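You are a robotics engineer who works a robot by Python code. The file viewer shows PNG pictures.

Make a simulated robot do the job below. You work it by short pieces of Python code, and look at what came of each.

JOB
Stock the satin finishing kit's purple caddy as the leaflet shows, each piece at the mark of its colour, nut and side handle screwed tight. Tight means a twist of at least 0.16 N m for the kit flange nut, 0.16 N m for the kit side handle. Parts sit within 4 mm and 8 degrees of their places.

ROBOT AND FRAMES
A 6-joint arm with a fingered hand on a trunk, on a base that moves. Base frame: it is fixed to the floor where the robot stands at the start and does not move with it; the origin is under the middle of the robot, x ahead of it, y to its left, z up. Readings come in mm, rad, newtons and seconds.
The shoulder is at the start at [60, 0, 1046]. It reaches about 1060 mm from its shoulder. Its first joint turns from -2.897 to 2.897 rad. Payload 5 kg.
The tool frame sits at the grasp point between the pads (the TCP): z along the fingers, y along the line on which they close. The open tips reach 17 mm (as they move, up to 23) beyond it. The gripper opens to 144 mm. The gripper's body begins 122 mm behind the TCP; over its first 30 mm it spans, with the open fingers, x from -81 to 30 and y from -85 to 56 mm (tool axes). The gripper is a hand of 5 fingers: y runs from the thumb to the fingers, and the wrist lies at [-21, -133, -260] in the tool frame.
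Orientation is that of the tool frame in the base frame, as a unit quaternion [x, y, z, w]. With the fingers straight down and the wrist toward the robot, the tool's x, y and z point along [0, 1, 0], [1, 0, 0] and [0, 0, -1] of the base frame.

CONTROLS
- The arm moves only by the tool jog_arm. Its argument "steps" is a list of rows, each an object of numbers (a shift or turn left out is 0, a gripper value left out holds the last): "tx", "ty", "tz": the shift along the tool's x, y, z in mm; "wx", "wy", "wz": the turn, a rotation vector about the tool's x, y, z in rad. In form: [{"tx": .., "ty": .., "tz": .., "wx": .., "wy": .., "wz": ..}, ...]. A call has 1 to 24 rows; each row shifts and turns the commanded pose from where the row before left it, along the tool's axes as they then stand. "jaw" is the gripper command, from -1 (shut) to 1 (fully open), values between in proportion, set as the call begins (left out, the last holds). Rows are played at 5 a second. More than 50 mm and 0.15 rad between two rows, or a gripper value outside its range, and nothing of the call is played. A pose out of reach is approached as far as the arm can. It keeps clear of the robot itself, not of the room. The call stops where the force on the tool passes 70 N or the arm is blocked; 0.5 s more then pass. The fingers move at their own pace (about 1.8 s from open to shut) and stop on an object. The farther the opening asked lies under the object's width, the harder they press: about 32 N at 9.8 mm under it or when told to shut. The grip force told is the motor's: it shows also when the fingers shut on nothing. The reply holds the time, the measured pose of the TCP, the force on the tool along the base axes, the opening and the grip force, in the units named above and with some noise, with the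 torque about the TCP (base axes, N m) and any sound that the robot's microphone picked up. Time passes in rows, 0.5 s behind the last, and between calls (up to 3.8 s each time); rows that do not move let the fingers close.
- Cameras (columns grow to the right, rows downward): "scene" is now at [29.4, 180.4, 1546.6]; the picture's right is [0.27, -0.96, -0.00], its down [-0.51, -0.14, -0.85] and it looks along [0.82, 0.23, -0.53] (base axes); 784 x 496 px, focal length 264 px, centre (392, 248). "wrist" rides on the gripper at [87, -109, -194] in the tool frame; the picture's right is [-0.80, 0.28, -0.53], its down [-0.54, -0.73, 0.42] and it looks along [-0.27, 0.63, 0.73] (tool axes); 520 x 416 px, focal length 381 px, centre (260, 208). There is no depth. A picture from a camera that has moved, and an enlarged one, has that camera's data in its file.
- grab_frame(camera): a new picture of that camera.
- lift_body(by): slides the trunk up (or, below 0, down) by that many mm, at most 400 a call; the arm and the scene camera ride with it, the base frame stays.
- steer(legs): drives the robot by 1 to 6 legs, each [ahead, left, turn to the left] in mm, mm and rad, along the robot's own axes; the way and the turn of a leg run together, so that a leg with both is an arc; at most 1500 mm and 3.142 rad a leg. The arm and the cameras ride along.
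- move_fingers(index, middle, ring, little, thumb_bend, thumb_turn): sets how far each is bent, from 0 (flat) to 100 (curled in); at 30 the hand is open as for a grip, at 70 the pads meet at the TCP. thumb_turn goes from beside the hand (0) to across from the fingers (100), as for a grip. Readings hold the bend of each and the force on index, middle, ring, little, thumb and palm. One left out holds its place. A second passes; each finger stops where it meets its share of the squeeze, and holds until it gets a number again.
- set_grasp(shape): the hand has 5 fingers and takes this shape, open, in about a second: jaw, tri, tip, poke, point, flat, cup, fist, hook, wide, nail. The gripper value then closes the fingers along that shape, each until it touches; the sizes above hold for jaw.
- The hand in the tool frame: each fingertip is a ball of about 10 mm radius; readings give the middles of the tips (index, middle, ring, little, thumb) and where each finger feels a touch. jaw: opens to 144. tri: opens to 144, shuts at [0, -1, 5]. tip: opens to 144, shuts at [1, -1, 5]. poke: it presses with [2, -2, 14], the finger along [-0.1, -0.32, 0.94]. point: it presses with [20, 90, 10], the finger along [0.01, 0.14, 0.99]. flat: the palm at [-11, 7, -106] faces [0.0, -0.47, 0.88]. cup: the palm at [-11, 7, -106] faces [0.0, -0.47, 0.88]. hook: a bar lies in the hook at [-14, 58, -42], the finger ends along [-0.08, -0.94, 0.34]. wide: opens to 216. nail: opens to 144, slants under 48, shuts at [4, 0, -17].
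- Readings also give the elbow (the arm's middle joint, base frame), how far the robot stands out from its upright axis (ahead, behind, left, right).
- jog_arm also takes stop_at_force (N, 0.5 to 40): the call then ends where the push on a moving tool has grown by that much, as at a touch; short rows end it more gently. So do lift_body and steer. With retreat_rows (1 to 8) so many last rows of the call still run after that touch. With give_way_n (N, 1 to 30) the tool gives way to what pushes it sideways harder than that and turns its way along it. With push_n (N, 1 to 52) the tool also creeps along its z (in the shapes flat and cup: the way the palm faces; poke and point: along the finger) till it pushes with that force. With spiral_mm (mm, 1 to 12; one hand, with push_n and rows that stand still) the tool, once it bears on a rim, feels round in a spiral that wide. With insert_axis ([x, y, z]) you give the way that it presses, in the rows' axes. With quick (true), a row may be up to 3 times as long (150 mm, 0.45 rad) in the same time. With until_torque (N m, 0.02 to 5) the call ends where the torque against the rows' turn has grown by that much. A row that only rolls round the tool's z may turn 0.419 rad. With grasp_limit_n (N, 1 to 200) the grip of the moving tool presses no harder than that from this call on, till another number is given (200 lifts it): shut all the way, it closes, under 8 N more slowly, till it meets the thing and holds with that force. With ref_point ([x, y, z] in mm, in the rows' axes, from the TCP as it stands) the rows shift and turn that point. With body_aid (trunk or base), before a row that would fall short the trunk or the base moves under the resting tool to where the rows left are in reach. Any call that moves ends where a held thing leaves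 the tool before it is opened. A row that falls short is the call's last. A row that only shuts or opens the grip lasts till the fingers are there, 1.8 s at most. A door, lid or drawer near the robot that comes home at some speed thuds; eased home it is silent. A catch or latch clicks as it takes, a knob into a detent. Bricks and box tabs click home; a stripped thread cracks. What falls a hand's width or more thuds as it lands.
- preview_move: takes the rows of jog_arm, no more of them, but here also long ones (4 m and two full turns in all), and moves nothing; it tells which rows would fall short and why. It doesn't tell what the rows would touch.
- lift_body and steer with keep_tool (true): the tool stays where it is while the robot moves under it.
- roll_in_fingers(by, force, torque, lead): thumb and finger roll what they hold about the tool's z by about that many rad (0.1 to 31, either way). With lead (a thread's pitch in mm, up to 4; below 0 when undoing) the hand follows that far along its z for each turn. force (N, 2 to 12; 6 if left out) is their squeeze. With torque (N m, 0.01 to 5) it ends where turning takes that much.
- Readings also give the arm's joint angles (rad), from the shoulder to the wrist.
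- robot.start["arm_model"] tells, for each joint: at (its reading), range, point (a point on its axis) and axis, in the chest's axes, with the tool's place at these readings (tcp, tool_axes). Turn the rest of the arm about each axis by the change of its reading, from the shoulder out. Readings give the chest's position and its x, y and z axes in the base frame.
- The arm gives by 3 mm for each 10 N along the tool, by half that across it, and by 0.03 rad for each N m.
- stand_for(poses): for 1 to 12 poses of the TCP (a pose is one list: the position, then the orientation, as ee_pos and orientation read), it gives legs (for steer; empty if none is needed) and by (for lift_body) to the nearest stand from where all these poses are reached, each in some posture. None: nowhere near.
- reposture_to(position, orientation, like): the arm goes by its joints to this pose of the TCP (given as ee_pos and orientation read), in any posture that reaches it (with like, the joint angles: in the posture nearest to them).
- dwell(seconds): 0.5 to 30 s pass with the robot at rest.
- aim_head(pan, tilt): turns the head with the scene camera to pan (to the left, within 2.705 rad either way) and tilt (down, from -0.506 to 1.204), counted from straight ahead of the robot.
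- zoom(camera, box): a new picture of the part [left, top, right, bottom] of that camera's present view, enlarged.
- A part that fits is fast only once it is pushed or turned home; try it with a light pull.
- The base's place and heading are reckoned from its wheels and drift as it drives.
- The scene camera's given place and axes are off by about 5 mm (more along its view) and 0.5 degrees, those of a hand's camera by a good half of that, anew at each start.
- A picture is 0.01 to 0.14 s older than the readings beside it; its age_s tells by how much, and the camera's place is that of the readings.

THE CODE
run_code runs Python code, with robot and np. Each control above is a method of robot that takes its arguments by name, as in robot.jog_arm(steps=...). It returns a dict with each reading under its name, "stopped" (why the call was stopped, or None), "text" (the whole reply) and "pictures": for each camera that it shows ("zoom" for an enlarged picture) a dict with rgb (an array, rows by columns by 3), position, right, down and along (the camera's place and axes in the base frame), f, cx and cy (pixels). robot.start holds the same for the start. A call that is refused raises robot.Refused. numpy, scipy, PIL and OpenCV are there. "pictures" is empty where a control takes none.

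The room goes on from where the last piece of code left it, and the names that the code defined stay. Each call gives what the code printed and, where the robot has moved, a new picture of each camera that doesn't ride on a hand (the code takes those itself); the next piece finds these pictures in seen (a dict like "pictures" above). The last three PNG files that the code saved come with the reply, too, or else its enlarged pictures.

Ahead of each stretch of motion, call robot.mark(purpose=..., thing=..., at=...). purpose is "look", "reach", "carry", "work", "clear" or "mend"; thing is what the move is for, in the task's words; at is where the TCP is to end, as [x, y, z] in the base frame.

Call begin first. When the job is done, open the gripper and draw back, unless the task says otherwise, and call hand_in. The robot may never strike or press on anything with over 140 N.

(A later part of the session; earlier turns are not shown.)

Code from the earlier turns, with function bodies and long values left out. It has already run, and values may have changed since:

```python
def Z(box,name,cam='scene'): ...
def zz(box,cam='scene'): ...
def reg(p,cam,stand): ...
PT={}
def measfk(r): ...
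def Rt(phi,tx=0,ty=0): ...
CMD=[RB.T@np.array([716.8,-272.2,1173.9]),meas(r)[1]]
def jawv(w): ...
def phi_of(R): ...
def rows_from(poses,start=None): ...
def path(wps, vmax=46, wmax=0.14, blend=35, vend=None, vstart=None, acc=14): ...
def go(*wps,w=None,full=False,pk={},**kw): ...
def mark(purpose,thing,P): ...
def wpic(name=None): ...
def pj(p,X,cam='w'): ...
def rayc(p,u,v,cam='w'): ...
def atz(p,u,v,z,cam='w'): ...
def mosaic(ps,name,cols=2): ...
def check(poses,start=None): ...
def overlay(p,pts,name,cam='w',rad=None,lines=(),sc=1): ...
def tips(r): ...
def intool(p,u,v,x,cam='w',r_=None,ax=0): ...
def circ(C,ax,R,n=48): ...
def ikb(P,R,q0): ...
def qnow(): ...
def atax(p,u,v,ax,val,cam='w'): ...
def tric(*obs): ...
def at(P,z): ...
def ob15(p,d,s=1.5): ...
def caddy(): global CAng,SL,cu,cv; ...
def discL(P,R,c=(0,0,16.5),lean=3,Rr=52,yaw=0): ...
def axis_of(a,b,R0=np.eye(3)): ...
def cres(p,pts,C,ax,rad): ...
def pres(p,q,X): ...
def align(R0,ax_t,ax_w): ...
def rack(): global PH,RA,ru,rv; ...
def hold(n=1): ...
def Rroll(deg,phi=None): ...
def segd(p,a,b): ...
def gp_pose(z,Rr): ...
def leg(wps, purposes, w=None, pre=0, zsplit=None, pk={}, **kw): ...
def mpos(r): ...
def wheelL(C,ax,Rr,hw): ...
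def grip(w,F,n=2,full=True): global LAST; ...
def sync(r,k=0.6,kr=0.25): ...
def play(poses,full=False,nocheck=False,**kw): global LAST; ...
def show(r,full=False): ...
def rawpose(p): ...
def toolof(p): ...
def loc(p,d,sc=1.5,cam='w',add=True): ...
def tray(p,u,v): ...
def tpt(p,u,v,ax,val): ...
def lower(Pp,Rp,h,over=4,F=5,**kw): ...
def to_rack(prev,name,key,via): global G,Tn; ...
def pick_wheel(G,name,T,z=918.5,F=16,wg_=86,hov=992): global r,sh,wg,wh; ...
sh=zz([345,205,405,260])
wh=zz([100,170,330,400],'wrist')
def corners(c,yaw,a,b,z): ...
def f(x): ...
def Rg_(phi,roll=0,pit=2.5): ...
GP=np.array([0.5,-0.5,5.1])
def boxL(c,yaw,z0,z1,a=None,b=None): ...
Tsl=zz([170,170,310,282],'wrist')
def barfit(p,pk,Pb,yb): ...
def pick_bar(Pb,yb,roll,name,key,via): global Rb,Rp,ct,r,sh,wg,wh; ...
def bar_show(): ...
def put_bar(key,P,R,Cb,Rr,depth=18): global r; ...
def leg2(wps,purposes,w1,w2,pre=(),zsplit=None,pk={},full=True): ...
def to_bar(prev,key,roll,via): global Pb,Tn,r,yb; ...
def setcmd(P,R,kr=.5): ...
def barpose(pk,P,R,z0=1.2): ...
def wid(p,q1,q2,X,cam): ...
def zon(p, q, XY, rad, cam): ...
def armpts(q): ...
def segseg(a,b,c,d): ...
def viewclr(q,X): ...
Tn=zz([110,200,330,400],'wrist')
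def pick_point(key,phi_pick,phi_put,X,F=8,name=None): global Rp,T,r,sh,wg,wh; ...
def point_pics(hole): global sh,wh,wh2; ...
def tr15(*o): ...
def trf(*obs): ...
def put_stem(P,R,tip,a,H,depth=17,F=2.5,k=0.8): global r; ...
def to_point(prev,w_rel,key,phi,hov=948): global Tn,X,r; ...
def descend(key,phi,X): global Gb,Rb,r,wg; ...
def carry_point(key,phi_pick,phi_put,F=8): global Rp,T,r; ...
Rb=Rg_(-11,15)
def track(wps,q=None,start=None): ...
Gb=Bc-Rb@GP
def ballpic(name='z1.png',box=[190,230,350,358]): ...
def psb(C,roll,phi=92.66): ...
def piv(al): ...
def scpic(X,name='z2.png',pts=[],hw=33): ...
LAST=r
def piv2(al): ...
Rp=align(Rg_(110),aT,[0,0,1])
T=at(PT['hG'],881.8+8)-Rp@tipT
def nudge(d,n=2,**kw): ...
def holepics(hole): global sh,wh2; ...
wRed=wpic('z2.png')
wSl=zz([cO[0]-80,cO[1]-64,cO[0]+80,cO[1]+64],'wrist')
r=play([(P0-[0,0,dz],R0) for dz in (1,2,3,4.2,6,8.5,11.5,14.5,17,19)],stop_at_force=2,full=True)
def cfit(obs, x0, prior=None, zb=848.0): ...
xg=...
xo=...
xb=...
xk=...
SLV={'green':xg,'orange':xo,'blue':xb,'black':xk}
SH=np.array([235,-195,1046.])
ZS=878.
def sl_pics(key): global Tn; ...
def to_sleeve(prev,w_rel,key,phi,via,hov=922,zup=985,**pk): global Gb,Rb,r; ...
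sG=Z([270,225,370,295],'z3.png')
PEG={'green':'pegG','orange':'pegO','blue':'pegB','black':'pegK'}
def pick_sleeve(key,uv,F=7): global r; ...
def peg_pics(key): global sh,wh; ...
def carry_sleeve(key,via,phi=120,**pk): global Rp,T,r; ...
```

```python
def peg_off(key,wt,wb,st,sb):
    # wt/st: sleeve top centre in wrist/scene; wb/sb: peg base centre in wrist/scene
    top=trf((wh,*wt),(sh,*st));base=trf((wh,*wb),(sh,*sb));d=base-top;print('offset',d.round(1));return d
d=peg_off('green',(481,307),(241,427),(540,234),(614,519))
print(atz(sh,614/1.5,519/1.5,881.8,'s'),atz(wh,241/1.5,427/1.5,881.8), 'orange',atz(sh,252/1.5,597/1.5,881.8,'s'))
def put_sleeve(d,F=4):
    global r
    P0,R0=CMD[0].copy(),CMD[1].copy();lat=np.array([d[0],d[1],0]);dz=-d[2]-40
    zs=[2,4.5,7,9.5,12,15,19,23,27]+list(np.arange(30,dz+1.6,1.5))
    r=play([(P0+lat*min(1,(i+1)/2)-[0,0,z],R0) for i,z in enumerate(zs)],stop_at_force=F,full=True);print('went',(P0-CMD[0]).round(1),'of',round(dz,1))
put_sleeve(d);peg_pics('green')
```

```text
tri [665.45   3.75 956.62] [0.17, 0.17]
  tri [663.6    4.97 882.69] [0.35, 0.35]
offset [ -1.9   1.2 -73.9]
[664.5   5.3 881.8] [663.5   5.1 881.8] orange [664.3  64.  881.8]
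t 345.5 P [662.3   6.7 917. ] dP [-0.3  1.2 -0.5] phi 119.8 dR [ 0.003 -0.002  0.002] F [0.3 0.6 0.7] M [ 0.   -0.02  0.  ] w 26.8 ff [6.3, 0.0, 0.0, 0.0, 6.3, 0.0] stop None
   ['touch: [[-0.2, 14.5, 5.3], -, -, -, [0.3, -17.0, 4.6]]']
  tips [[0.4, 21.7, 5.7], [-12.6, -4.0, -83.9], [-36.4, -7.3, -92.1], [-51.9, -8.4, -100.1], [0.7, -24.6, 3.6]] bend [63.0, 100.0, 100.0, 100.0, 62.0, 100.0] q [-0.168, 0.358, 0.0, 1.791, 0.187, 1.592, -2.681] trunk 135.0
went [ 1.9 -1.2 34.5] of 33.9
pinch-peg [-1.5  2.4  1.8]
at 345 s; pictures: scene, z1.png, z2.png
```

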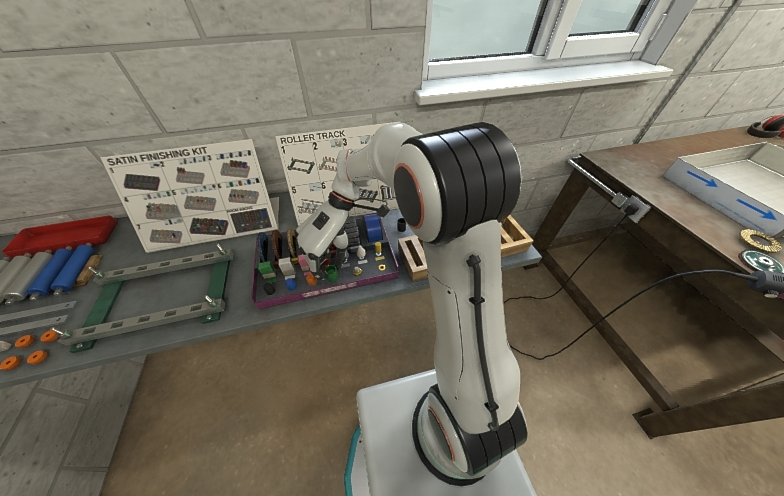

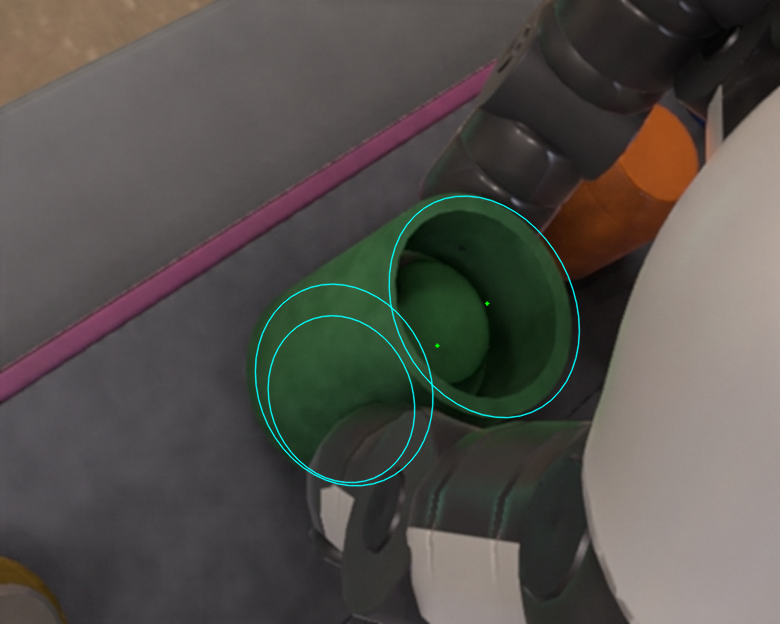

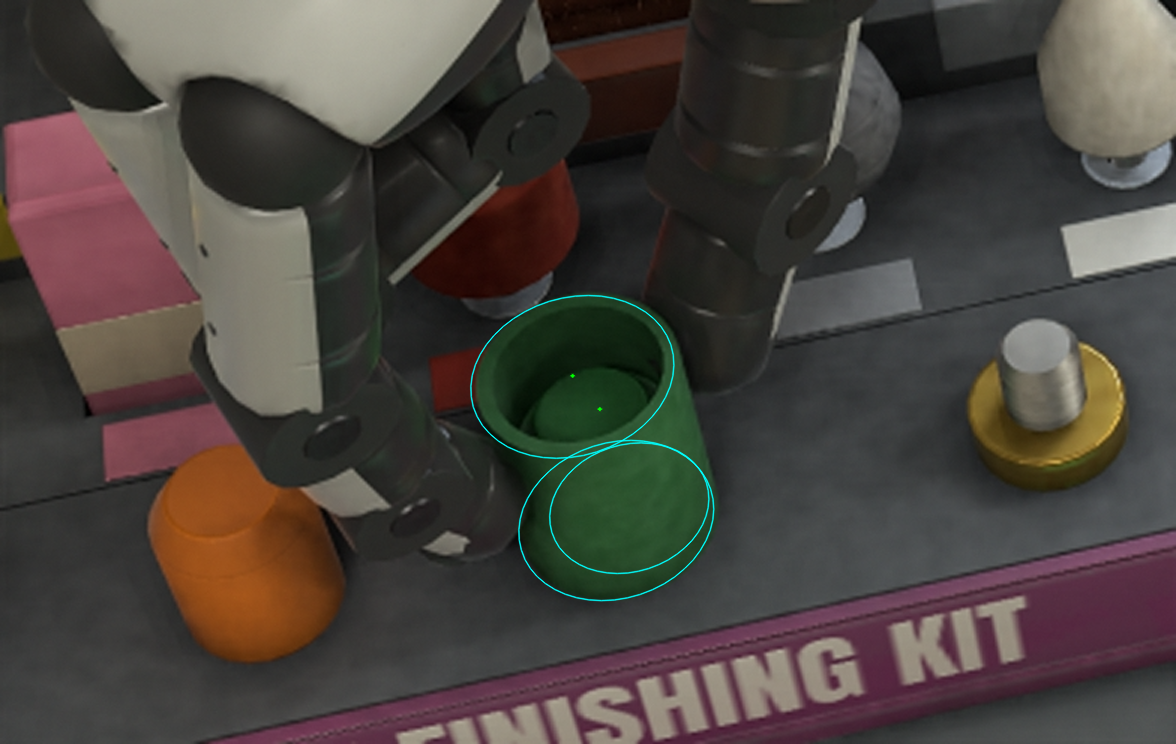

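```python
PT['pegG']=np.array([664.1,5.1,909.5]);PT['pegO']=np.array([664.2,63.8,909.5]);PT['pegB']=np.array([664.1,122.3,909.5]);PT['pegK']=np.array([664.0,181.0,909.5])
sL=Z([370,110,470,230],'z1.png');reg(sL,'s',1);print(sL['rgb'].shape)
o,d=rayc(seen['scene'],401.5,122,'s');print(o+d*(-316-o[1])/d[1])
for z in (900,1000,1100):
    X=np.array([947.5+(z-848)*.4,-316,z]);print(z,pj(seen['scene'],X,'s').round(),pj(wRed,X).round())
overlay(wRed,[],'z2.png',lines=[[[947.5+(z-848)*.4,-316,z] for z in (848,900,950,1000)]],sc=1.5)
```

```text
(496, 784, 3)
[1080.75778913 -316.         1117.05160056]
900 [408. 193.] [89. 64.]
1000 [406. 164.] [165. -64.]
1100 [404. 131.] [ 272. -243.]
at 345 s; pictures: z1.png, z2.png
```

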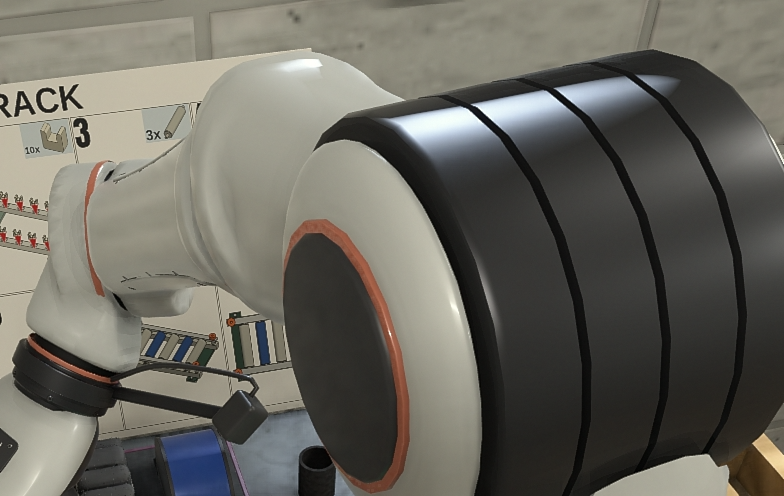

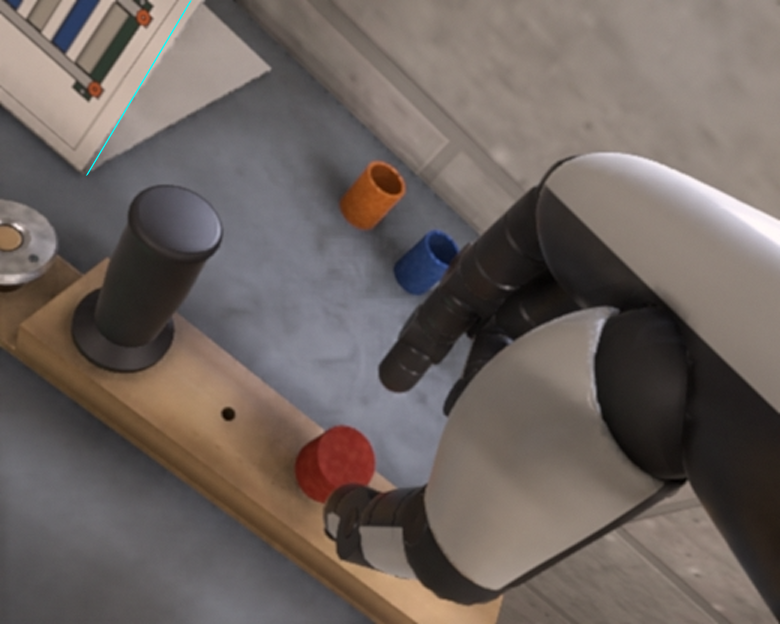

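```python
sync(LAST,.5)
to_sleeve('green sleeve',36,'orange',-10,[([715,-230,1015],Rg_(70)),([860,-435,1030],Rg_(18)),([1010,-443,1000],Rg_(-8)),([1076,-441,952],Rg_(-10))],hov=920,zup=980,blend=55)
sG=Z([255,225,355,305],'z3.png')
```

```text
t 347.5 P [664.6  -1.6 974.8] dP [ 0.5 -0.2 -1. ] phi 118.4 dR [ 0.001 -0.004 -0.002] F [-0.3 -0.6 -0.3] M [-0.   -0.01  0.02] w 37.8 ff [0.0, 0.0, 0.1, 0.1, 0.1, 0.1] stop None
t 352.7 P [1085.2 -442.8  919.4] dP [ 1.4 -1.2 -0.6] phi -10.3 dR [0.001 0.004 0.005] F [-0.3  0.9  0.5] M [-0.01 -0.02  0.  ] w 49.8 ff [0.1, 0.0, 0.1, 0.0, 0.0, 0.0] stop None
  tips [[0.6, 34.7, 6.2], [-13.4, -5.2, -66.8], [-35.4, -9.8, -79.1], [-52.6, -11.6, -88.4], [0.2, -37.2, 3.3]] bend [56.0, 93.0, 95.0, 96.0, 56.0, 100.0] q [0.326, 1.108, 0.0, 0.539, -0.106, 0.949, -0.469] trunk 135.0
[425. 293.]
at 353 s; pictures: scene, z1.png, z3.png
```

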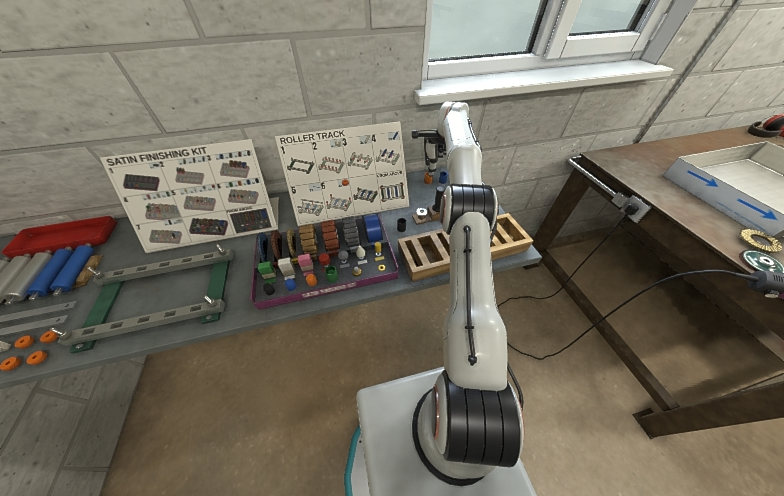

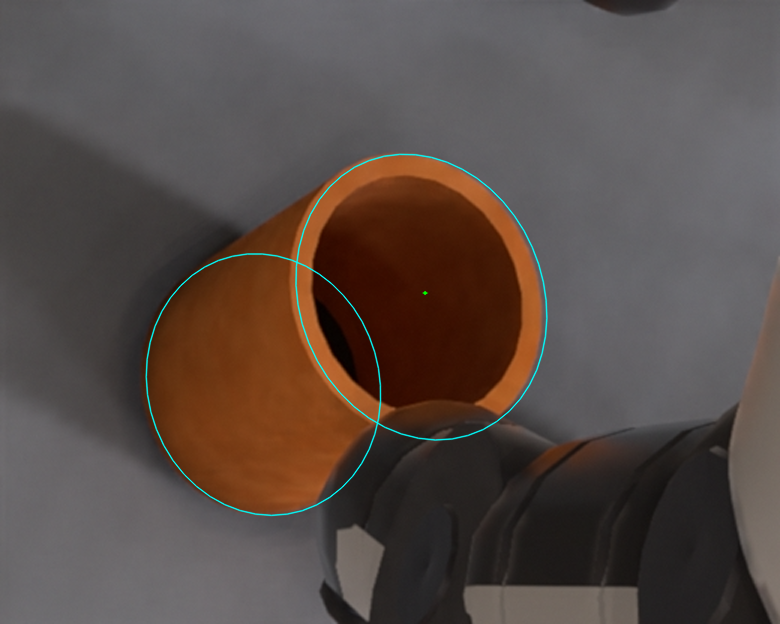

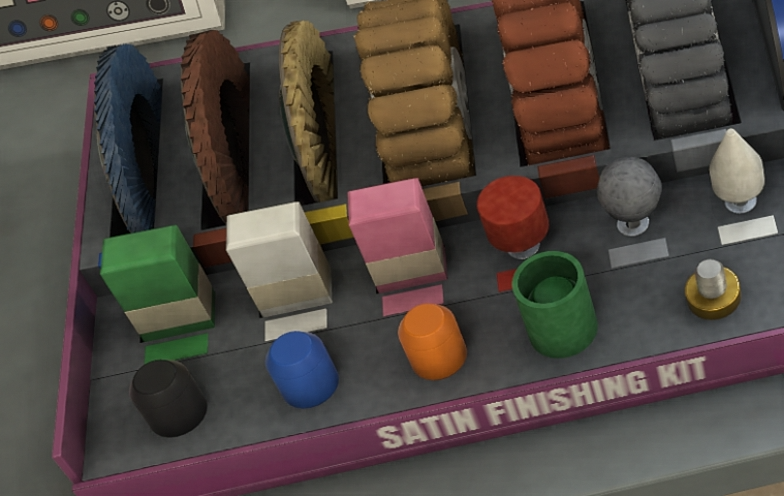

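```python
pick_sleeve('orange',(417,293))
wB=wpic()
carry_sleeve('orange',[(Gb+[-4,0,50],Rb),([1005,-447,1010],Rg_(-6)),([860,-440,1045],Rg_(20)),([712,-220,1030],Rg_(72)),([662,20,1012],Rg_(114))],blend=50)
```

```text
loc shift [ 0.7241 -0.0288  0.064   0.      0.0004 -0.0001] res 0.1
tool [1087.8 -442.1  919.4] vs CMD [ 3.1  0.2 -0.2] [-0.0006  0.0039  0.0021]
t 354.6 P [1081.3 -441.9  883.1] dP [-2.5 -0.3 -0. ] phi -10.3 dR [0.001 0.004 0.005] F [ 0.1 -0.4  0.4] M [ 0.02 -0.01 -0.02] w 49.8 ff [0.1, 0.0, 0.0, 0.1, 0.0, 0.0] stop None
t 356.1 P [1081.3 -441.9  883.1] dP [-2.5 -0.3 -0. ] phi -10.3 dR [-0.001  0.002  0.005] F [ 0.5 -0.2  1.8] M [ 0.    0.   -0.02] w 25.3 ff [6.9, 0.1, 0.0, 0.1, 6.7, 0.1] stop None
   ['mean force: [0.05, 0.1, 0.57]', 'touch: [[0.8, 13.8, 6.5], -, -, -, [0.0, -17.0, 4.7]]']
  tips [[-0.1, 22.2, 6.0], [-13.1, -4.9, -75.9], [-34.9, -10.3, -87.9], [-50.9, -9.9, -95.0], [0.3, -25.7, 3.5]] bend [63.0, 97.0, 99.0, 100.0, 62.0, 100.0] q [0.326, 1.084, 0.0, 0.675, -0.054, 0.82, -0.456] trunk 135.0
t 362.2 P [659.5  64.8 950.2] dP [-5.   0.5 -1.4] phi 120.2 dR [ 0.002  0.004 -0.004] F [-0.4 -0.7  0.5] M [-0.   -0.01  0.01] w 26.9 ff [6.7, 0.0, 0.0, 0.0, 6.7, 0.0] stop None
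   ['touch: [[1.3, 14.9, 5.1], -, -, -, [0.3, -15.6, 3.7]]']
  tips [[-0.1, 23.6, 6.4], [-11.7, -2.5, -83.9], [-35.9, -6.0, -94.2], [-51.2, -7.3, -100.1], [-0.2, -25.1, 4.1]] bend [62.0, 100.0, 100.0, 100.0, 62.0, 100.0] q [-0.279, 0.347, 0.0, 1.716, 0.201, 1.611, -2.559] trunk 135.0
pinch-peg [-3.6  0.3 35.6]
at 362 s; pictures: scene, z1.png, z2.png
```

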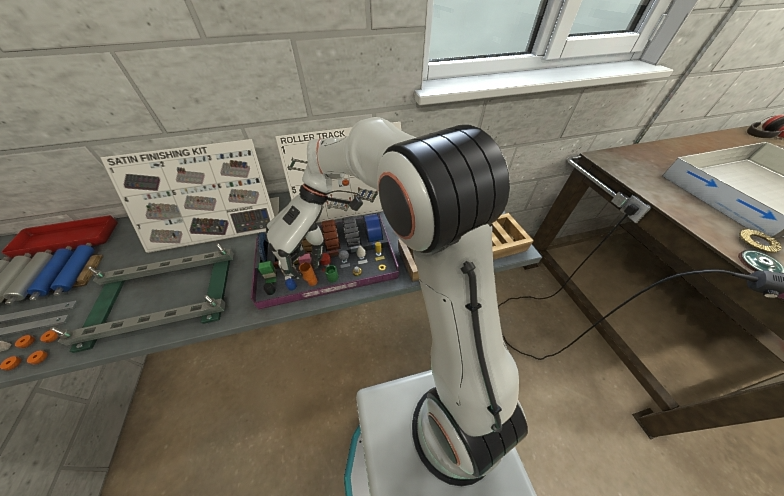

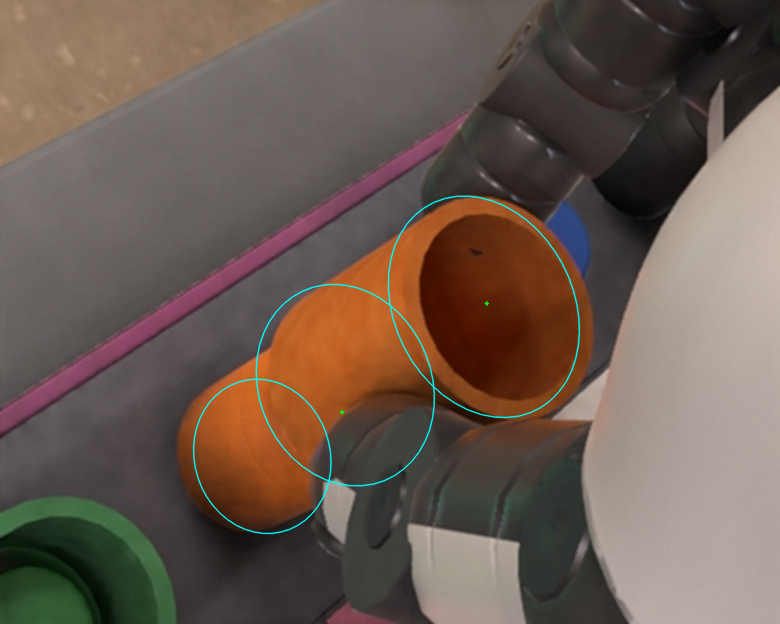

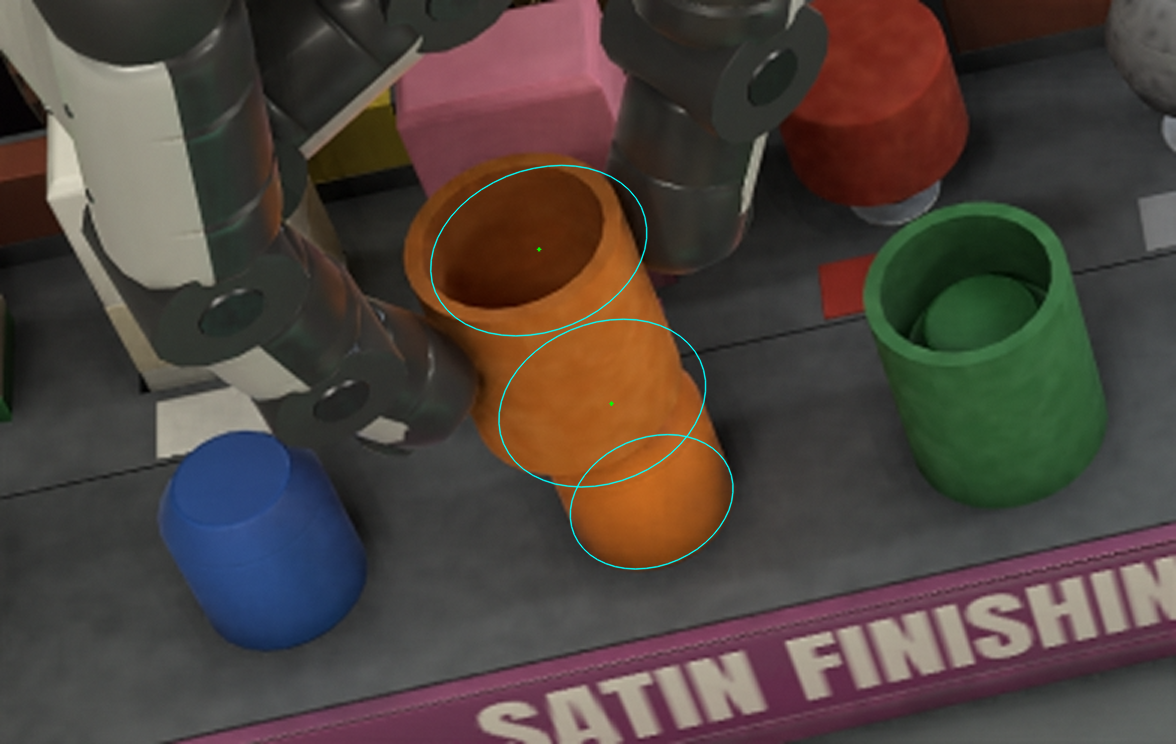

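```python
d=peg_off('orange',(499,308),(248,452),(516,238),(651,501))
put_sleeve(d);peg_pics('orange')
```

```text
tri [662.76  66.6  954.91] [0.93, 0.93]
  tri [662.92  62.72 882.1 ] [1.27, 1.27]
offset [  0.2  -3.9 -72.8]
t 365.0 P [660.5  61.1 916.1] dP [-1.1  0.3 -1.7] phi 120.2 dR [ 0.001  0.003 -0.003] F [-0.  -0.3  0.5] M [-0.01 -0.05  0.01] w 25.5 ff [6.6, 0.0, 0.0, 0.0, 6.7, 0.0] stop None
   ['touch: [[0.1, 14.6, 5.7], -, -, -, [-0.2, -15.6, 4.1]]']
  tips [[-0.1, 23.6, 6.4], [-12.0, -3.2, -83.5], [-35.9, -6.0, -94.2], [-51.2, -7.3, -100.1], [-1.5, -25.1, 4.9]] bend [62.0, 100.0, 100.0, 100.0, 62.0, 100.0] q [-0.272, 0.386, 0.0, 1.751, 0.237, 1.543, -2.583] trunk 135.0
went [-0.2  3.9 33. ] of 32.8
pinch-peg [-2.2 -1.4  1.9]
at 365 s; pictures: scene, z1.png, z2.png
```

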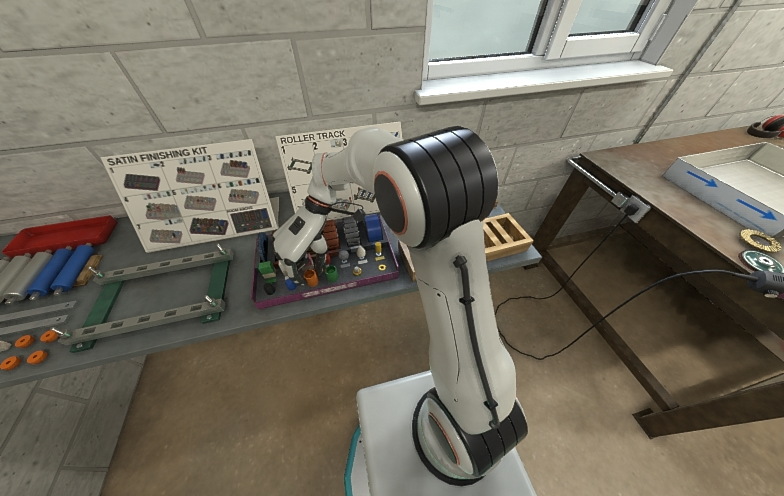

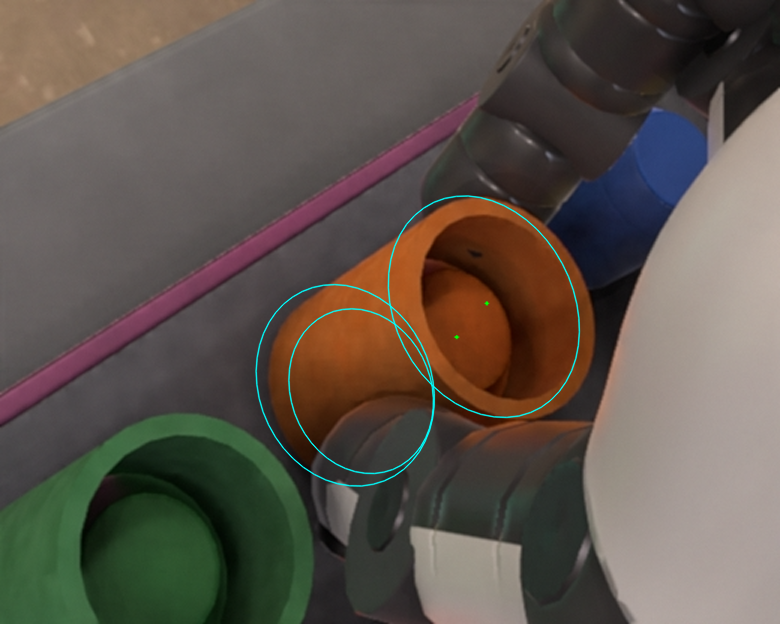

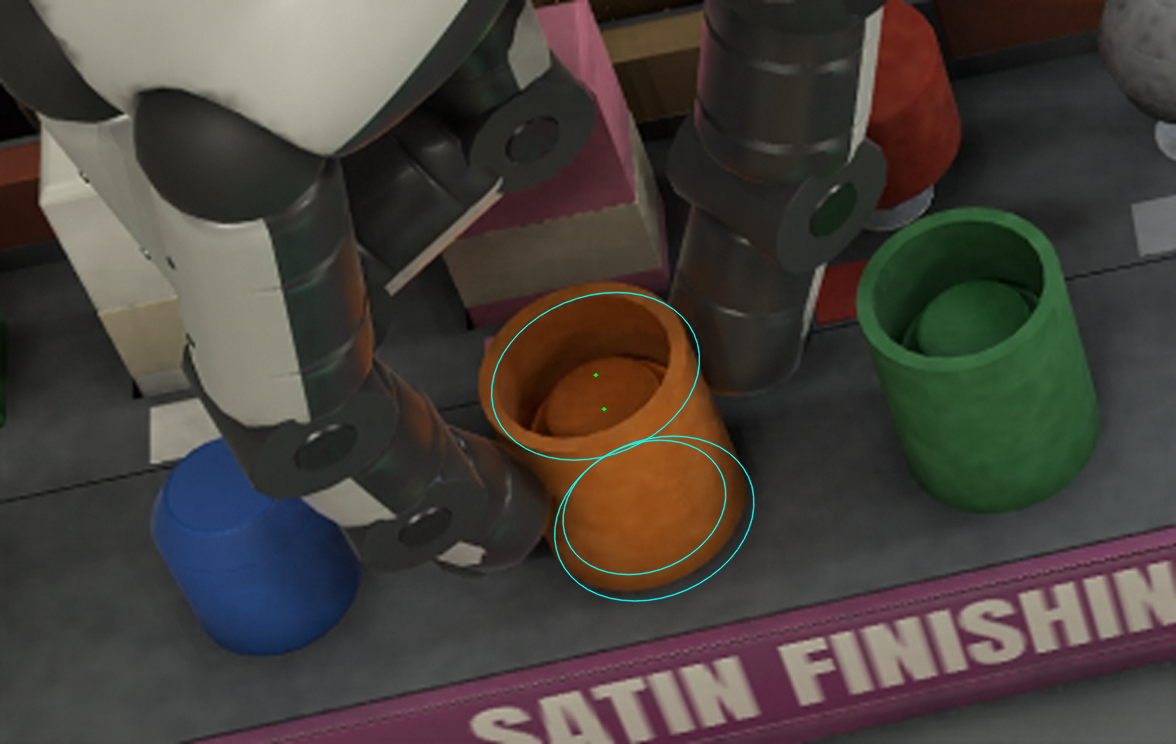

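```python
sync(LAST,.5)
to_sleeve('orange sleeve',36,'blue',-20,[([712,-230,1018],Rg_(66)),([850,-470,1030],Rg_(10)),([995,-497,1000],Rg_(-17)),([1061,-502,952],Rg_(-20))],hov=920,zup=982,blend=55)
sG=Z([255,225,355,305],'z3.png')
```

```text
t 367.1 P [660.3  53.6 976.5] dP [-2.  -0.2  0.2] phi 118.7 dR [ 0.002 -0.004  0.002] F [0.5 0.5 0.8] M [-0.01  0.05  0.02] w 38.4 ff [0.0, 0.0, 0.0, 0.0, 0.0, 0.0] stop None
t 372.4 P [1068.8 -502.8  920. ] dP [-0.5  0.8  0. ] phi -20.1 dR [-0.     0.003  0.001] F [0.4 0.5 0.4] M [ 0.02 -0.02 -0.01] w 50.1 ff [0.0, 0.0, 0.0, 0.1, 0.1, 0.0] stop None
  tips [[0.6, 35.0, 6.4], [-12.3, -5.1, -67.2], [-34.9, -9.9, -78.8], [-52.3, -12.5, -88.0], [0.4, -36.1, 4.5]] bend [56.0, 93.0, 95.0, 96.0, 56.0, 100.0] q [0.375, 1.101, 0.0, 0.553, -0.211, 0.929, -0.295] trunk 135.0
[425. 292.]
at 372 s; pictures: scene, z1.png, z3.png
```

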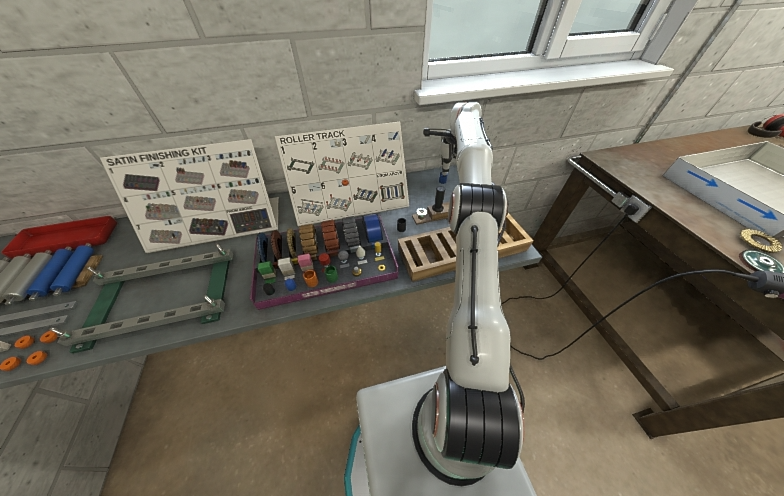

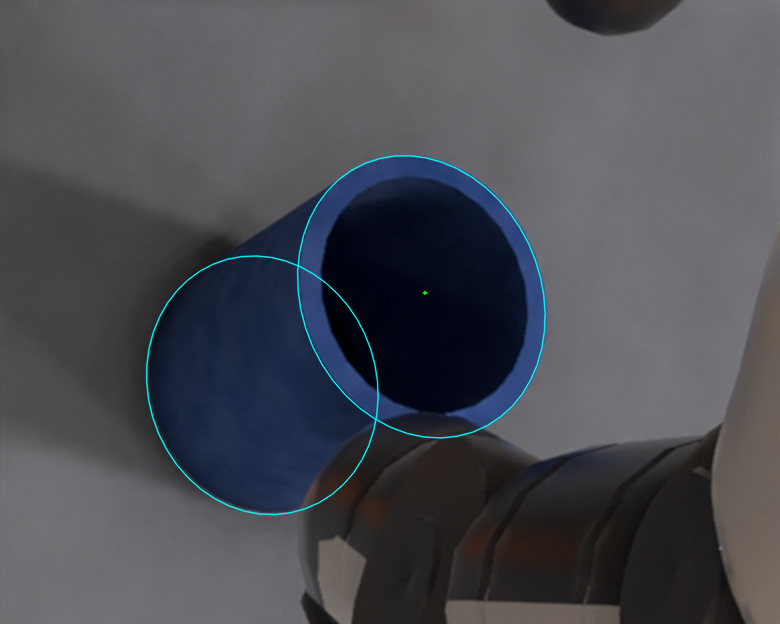

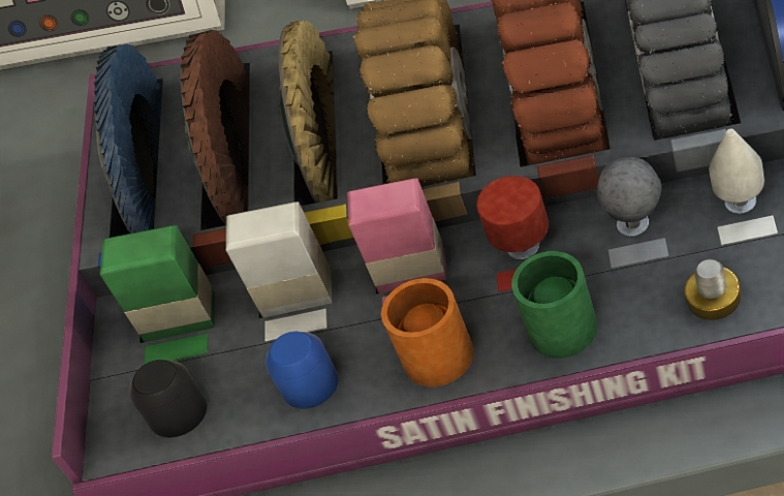

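```python
pick_sleeve('blue',(424,293))
carry_sleeve('blue',[(Gb+[-4,0,50],Rb),([990,-497,1008],Rg_(-16)),([850,-470,1045],Rg_(12)),([710,-210,1030],Rg_(70)),([660,75,1012],Rg_(114))],blend=50)
```

```text
loc shift [ 0.052 -0.057  0.018  0.     0.    -0.   ] res 0.0
tool [1070.5 -502.2  918.9] vs CMD [ 1.5  0.9 -1.1] [-0.0002  0.0016 -0.0005]
t 374.3 P [1067.8 -504.3  884.2] dP [-1.5 -0.7  1.1] phi -20.1 dR [-0.     0.003  0.001] F [-0.5  0.4  0.3] M [0.02 0.01 0.  ] w 50.1 ff [0.0, 0.1, 0.1, 0.0, 0.0, 0.0] stop None
t 375.6 P [1067.8 -504.3  884.3] dP [-1.5 -0.7  1.2] phi -20.1 dR [-0.     0.003  0.001] F [-0.7  0.1 -0.3] M [-0.01 -0.03 -0.03] w 32.7 ff [5.3, 0.0, 0.1, 0.0, 5.3, 0.0] stop None
   ['mean force: [0.02, 0.07, 0.13]', 'touch: [[0.6, 16.4, 4.0], -, -, -, [-2.3, -16.1, 3.8]]']
  tips [[0.8, 24.1, 4.8], [-12.5, -4.0, -76.2], [-34.7, -9.1, -86.4], [-50.2, -10.6, -95.6], [-0.2, -25.0, 3.9]] bend [62.0, 97.0, 99.0, 100.0, 61.0, 100.0] q [0.379, 1.108, 0.0, 0.627, -0.178, 0.833, -0.276] trunk 135.0
t 379.3 P [ 767.7 -318.4 1038.2] dP [-0.9  0.5  1.9] phi 45.8 dR [-0.     0.004 -0.001] F [-0.   1.   0.1] M [0.   0.01 0.03] w 32.8 ff [5.2, 0.0, 0.0, 0.1, 5.0, 0.1] stop None
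   ['touch: [[1.0, 15.8, 5.7], -, -, -, [-0.6, -15.0, 3.8]]']
  tips [[0.8, 24.1, 4.8], [-11.8, -4.0, -83.7], [-35.2, -7.0, -92.6], [-52.1, -8.4, -99.8], [-0.5, -23.9, 4.3]] bend [62.0, 100.0, 100.0, 100.0, 61.0, 100.0] q [0.49, 0.201, 0.0, 1.688, 0.349, 1.368, -1.96] trunk 135.0
t 382.4 P [661.5 122.1 951.5] dP [-2.9 -0.7 -0.1] phi 119.8 dR [-0.001  0.     0.003] F [-0.5 -0.6  0.4] M [-0.04  0.03  0.02] w 32.8 ff [5.1, 0.1, 0.1, 0.0, 5.0, 0.0] stop None
   ['touch: [[0.3, 16.1, 4.7], -, -, -, [-0.5, -15.4, 4.2]]']
  tips [[0.8, 24.1, 4.8], [-11.8, -4.0, -83.7], [-35.2, -7.0, -92.6], [-52.1, -8.4, -99.8], [-0.5, -23.9, 4.3]] bend [62.0, 100.0, 100.0, 100.0, 61.0, 100.0] q [-0.377, 0.389, 0.0, 1.651, 0.255, 1.553, -2.449] trunk 135.0
pinch-peg [-1.7  0.5 37.4]
at 382 s; pictures: scene, z1.png, z2.png
```

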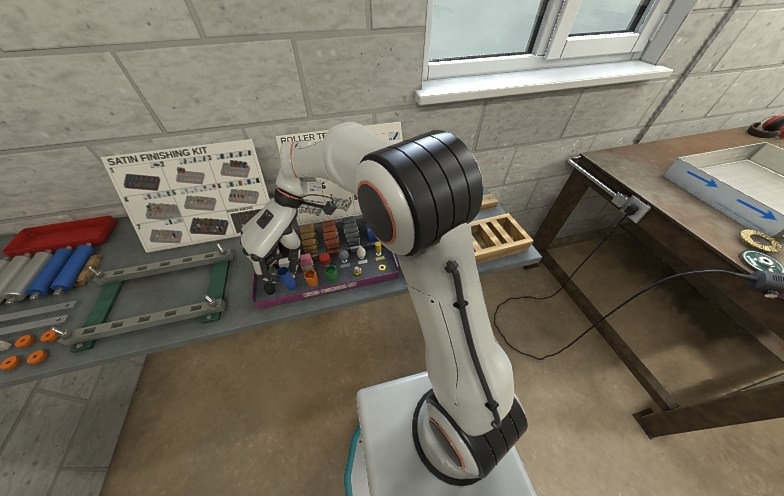

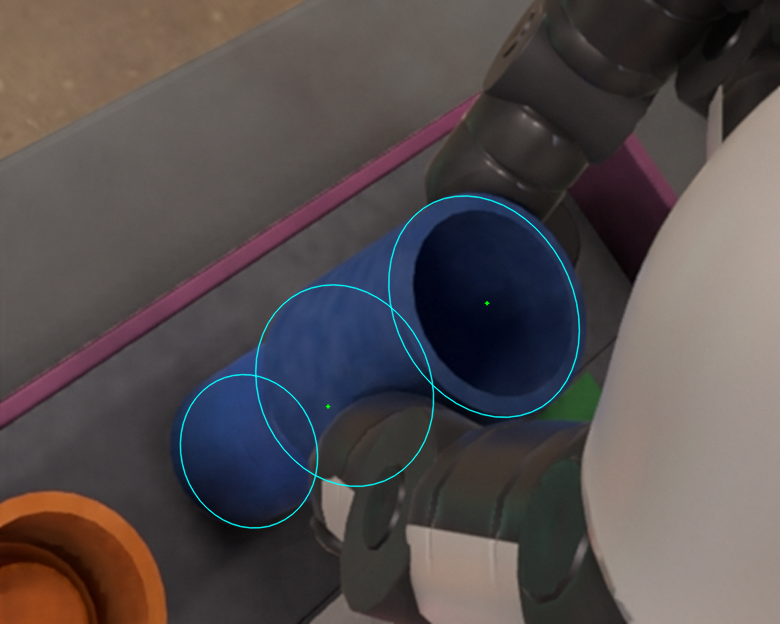

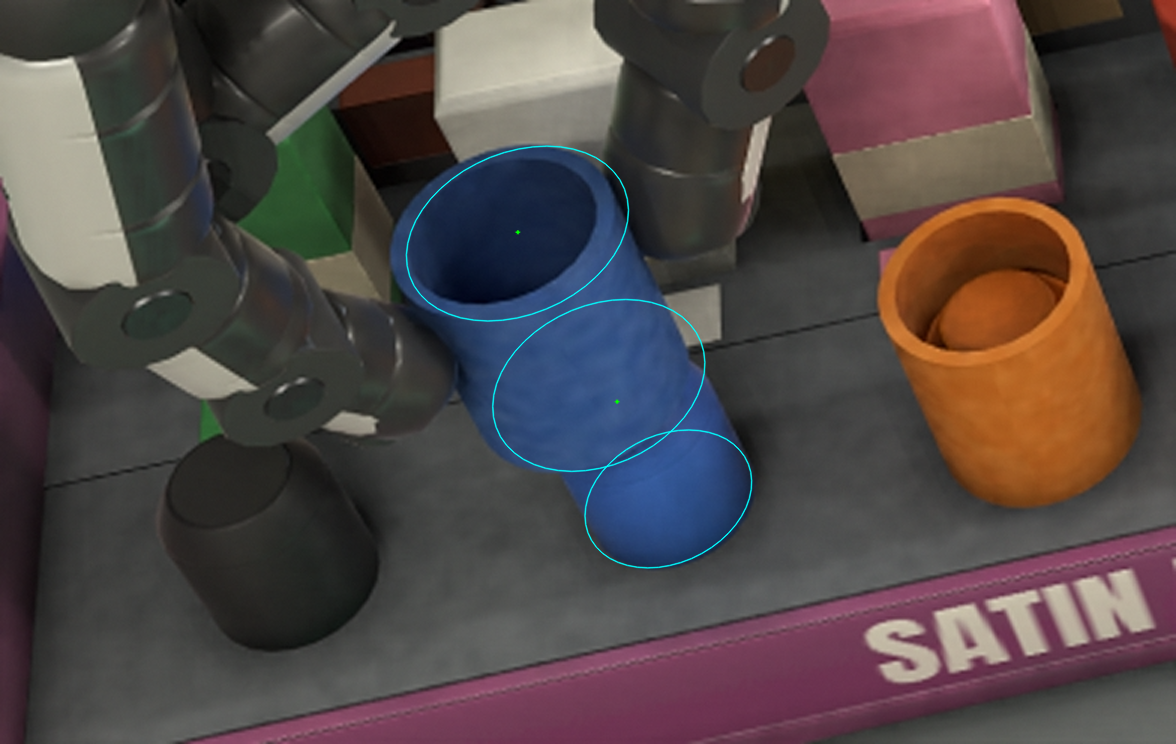

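```python
d=peg_off('blue',(492,302),(240,446),(505,231),(668,499))
put_sleeve(d);peg_pics('blue')
```

```text
tri [663.01 124.43 956.57] [0.35, 0.35]
  tri [662.87 121.46 882.43] [0.73, 0.73]
offset [ -0.1  -3.  -74.1]
t 385.3 P [662.7 118.8 918.7] dP [ 0.2 -0.6  1.7] phi 119.8 dR [-0.004 -0.003  0.002] F [-1.7  0.4  0.8] M [ 0.01  0.03 -0.01] w 32.9 ff [5.6, 0.0, 0.0, 0.0, 4.8, 0.0] stop None
   ['touch: [[1.0, 15.9, 5.0], -, -, -, [-1.9, -14.4, 4.5]]']
  tips [[0.8, 24.1, 4.8], [-11.8, -4.0, -83.7], [-35.2, -7.0, -92.6], [-52.1, -8.4, -99.8], [0.9, -23.8, 3.3]] bend [62.0, 100.0, 100.0, 100.0, 61.0, 100.0] q [-0.368, 0.429, 0.0, 1.682, 0.293, 1.491, -2.48] trunk 135.0
went [ 0.1  3.  34.5] of 34.1
pinch-peg [ 0.2 -3.   4.1]
at 385 s; pictures: scene, z1.png, z2.png
```

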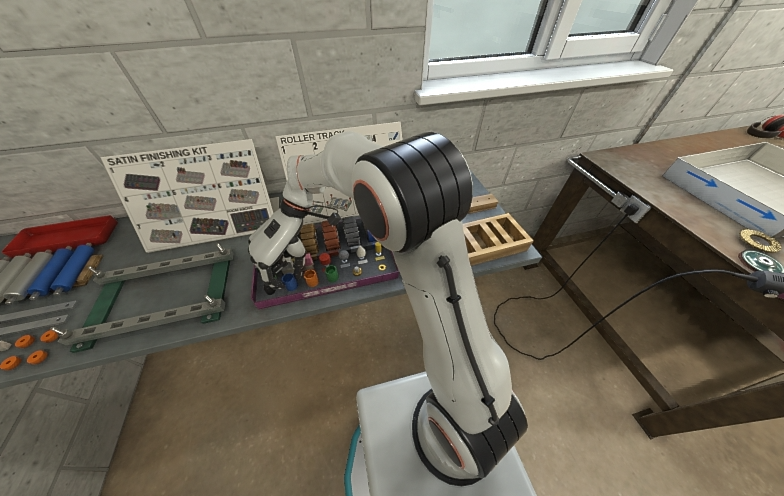

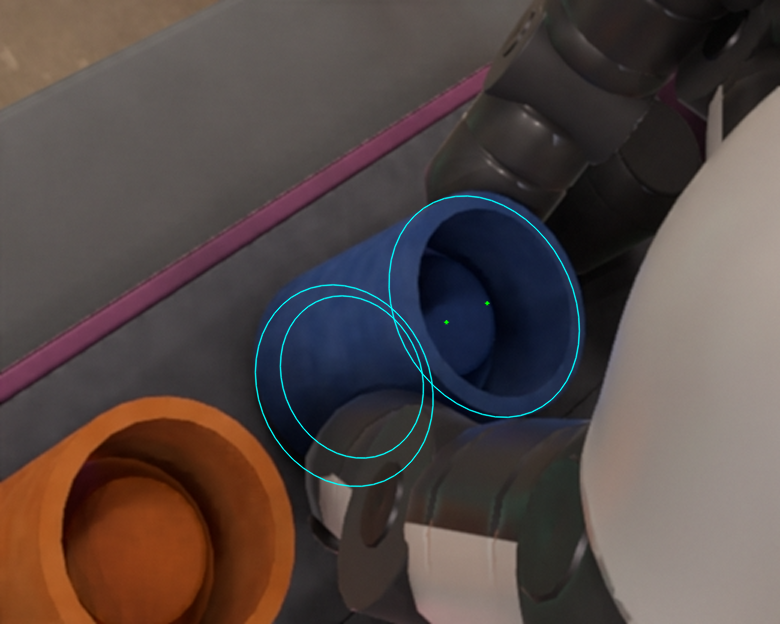

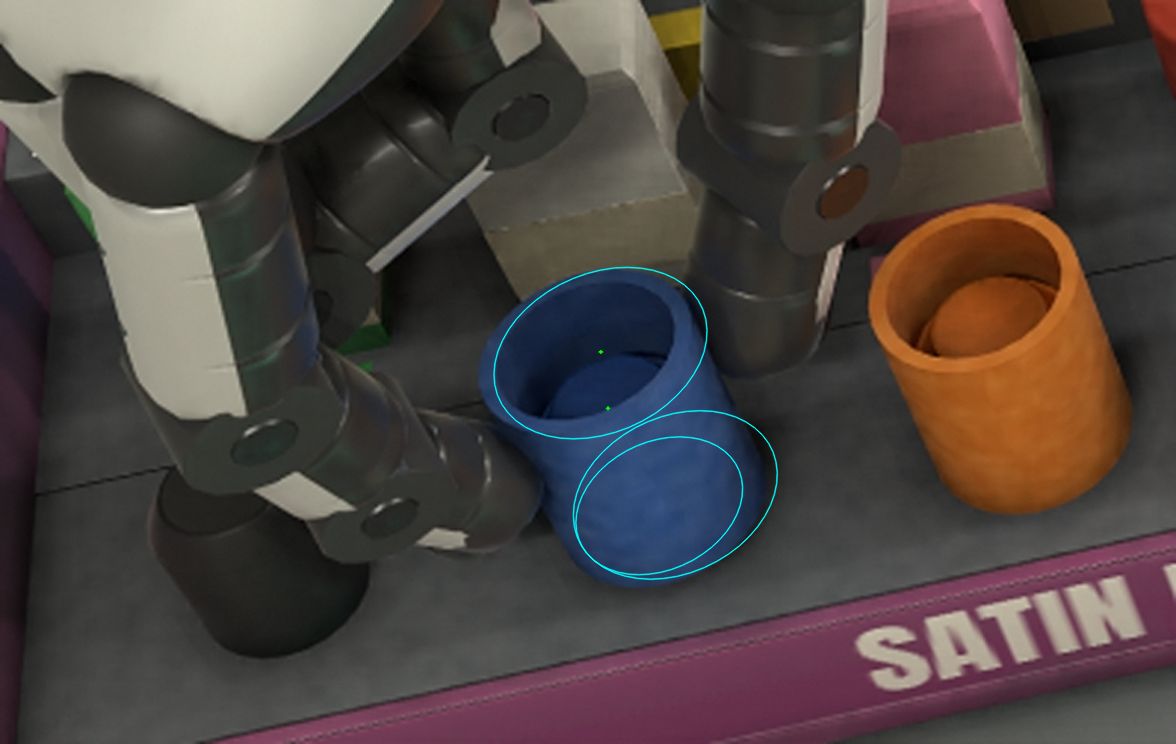

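```python
sync(LAST,.5)
to_sleeve('blue sleeve',40,'black',60,[([735,-110,1018],Rg_(88)),([832,-254,1000],Rg_(62))],hov=921,zup=982,blend=50)
sG=Z([255,225,355,305],'z3.png');wK=wpic('z2.png')
```

```text
t 388.0 P [664.4 111.5 977.4] dP [-0.1 -1.6  0.4] phi 119.2 dR [ 0.004  0.001 -0.002] F [-0.5 -0.2 -0.6] M [-0.03 -0.05 -0.02] w 43.3 ff [0.1, 0.1, 0.1, 0.0, 0.0, 0.1] stop None
t 390.9 P [ 839.5 -254.6  923.4] dP [ 1.  -1.   2.4] phi 60.1 dR [-0.004  0.001 -0.002] F [-0.   0.4  0.3] M [-0.04 -0.01  0.01] w 51.2 ff [0.1, 0.1, 0.0, 0.0, 0.0, 0.0] stop None
  tips [[0.5, 35.1, 5.4], [-12.3, -5.1, -67.2], [-35.6, -10.2, -79.6], [-52.0, -12.1, -87.5], [0.0, -37.0, 3.5]] bend [56.0, 93.0, 95.0, 96.0, 55.0, 100.0] q [0.335, 0.506, 0.0, 1.552, 0.428, 1.286, -2.133] trunk 135.0
[424. 293.]
at 391 s; pictures: scene, z1.png, z3.png, z2.png
```

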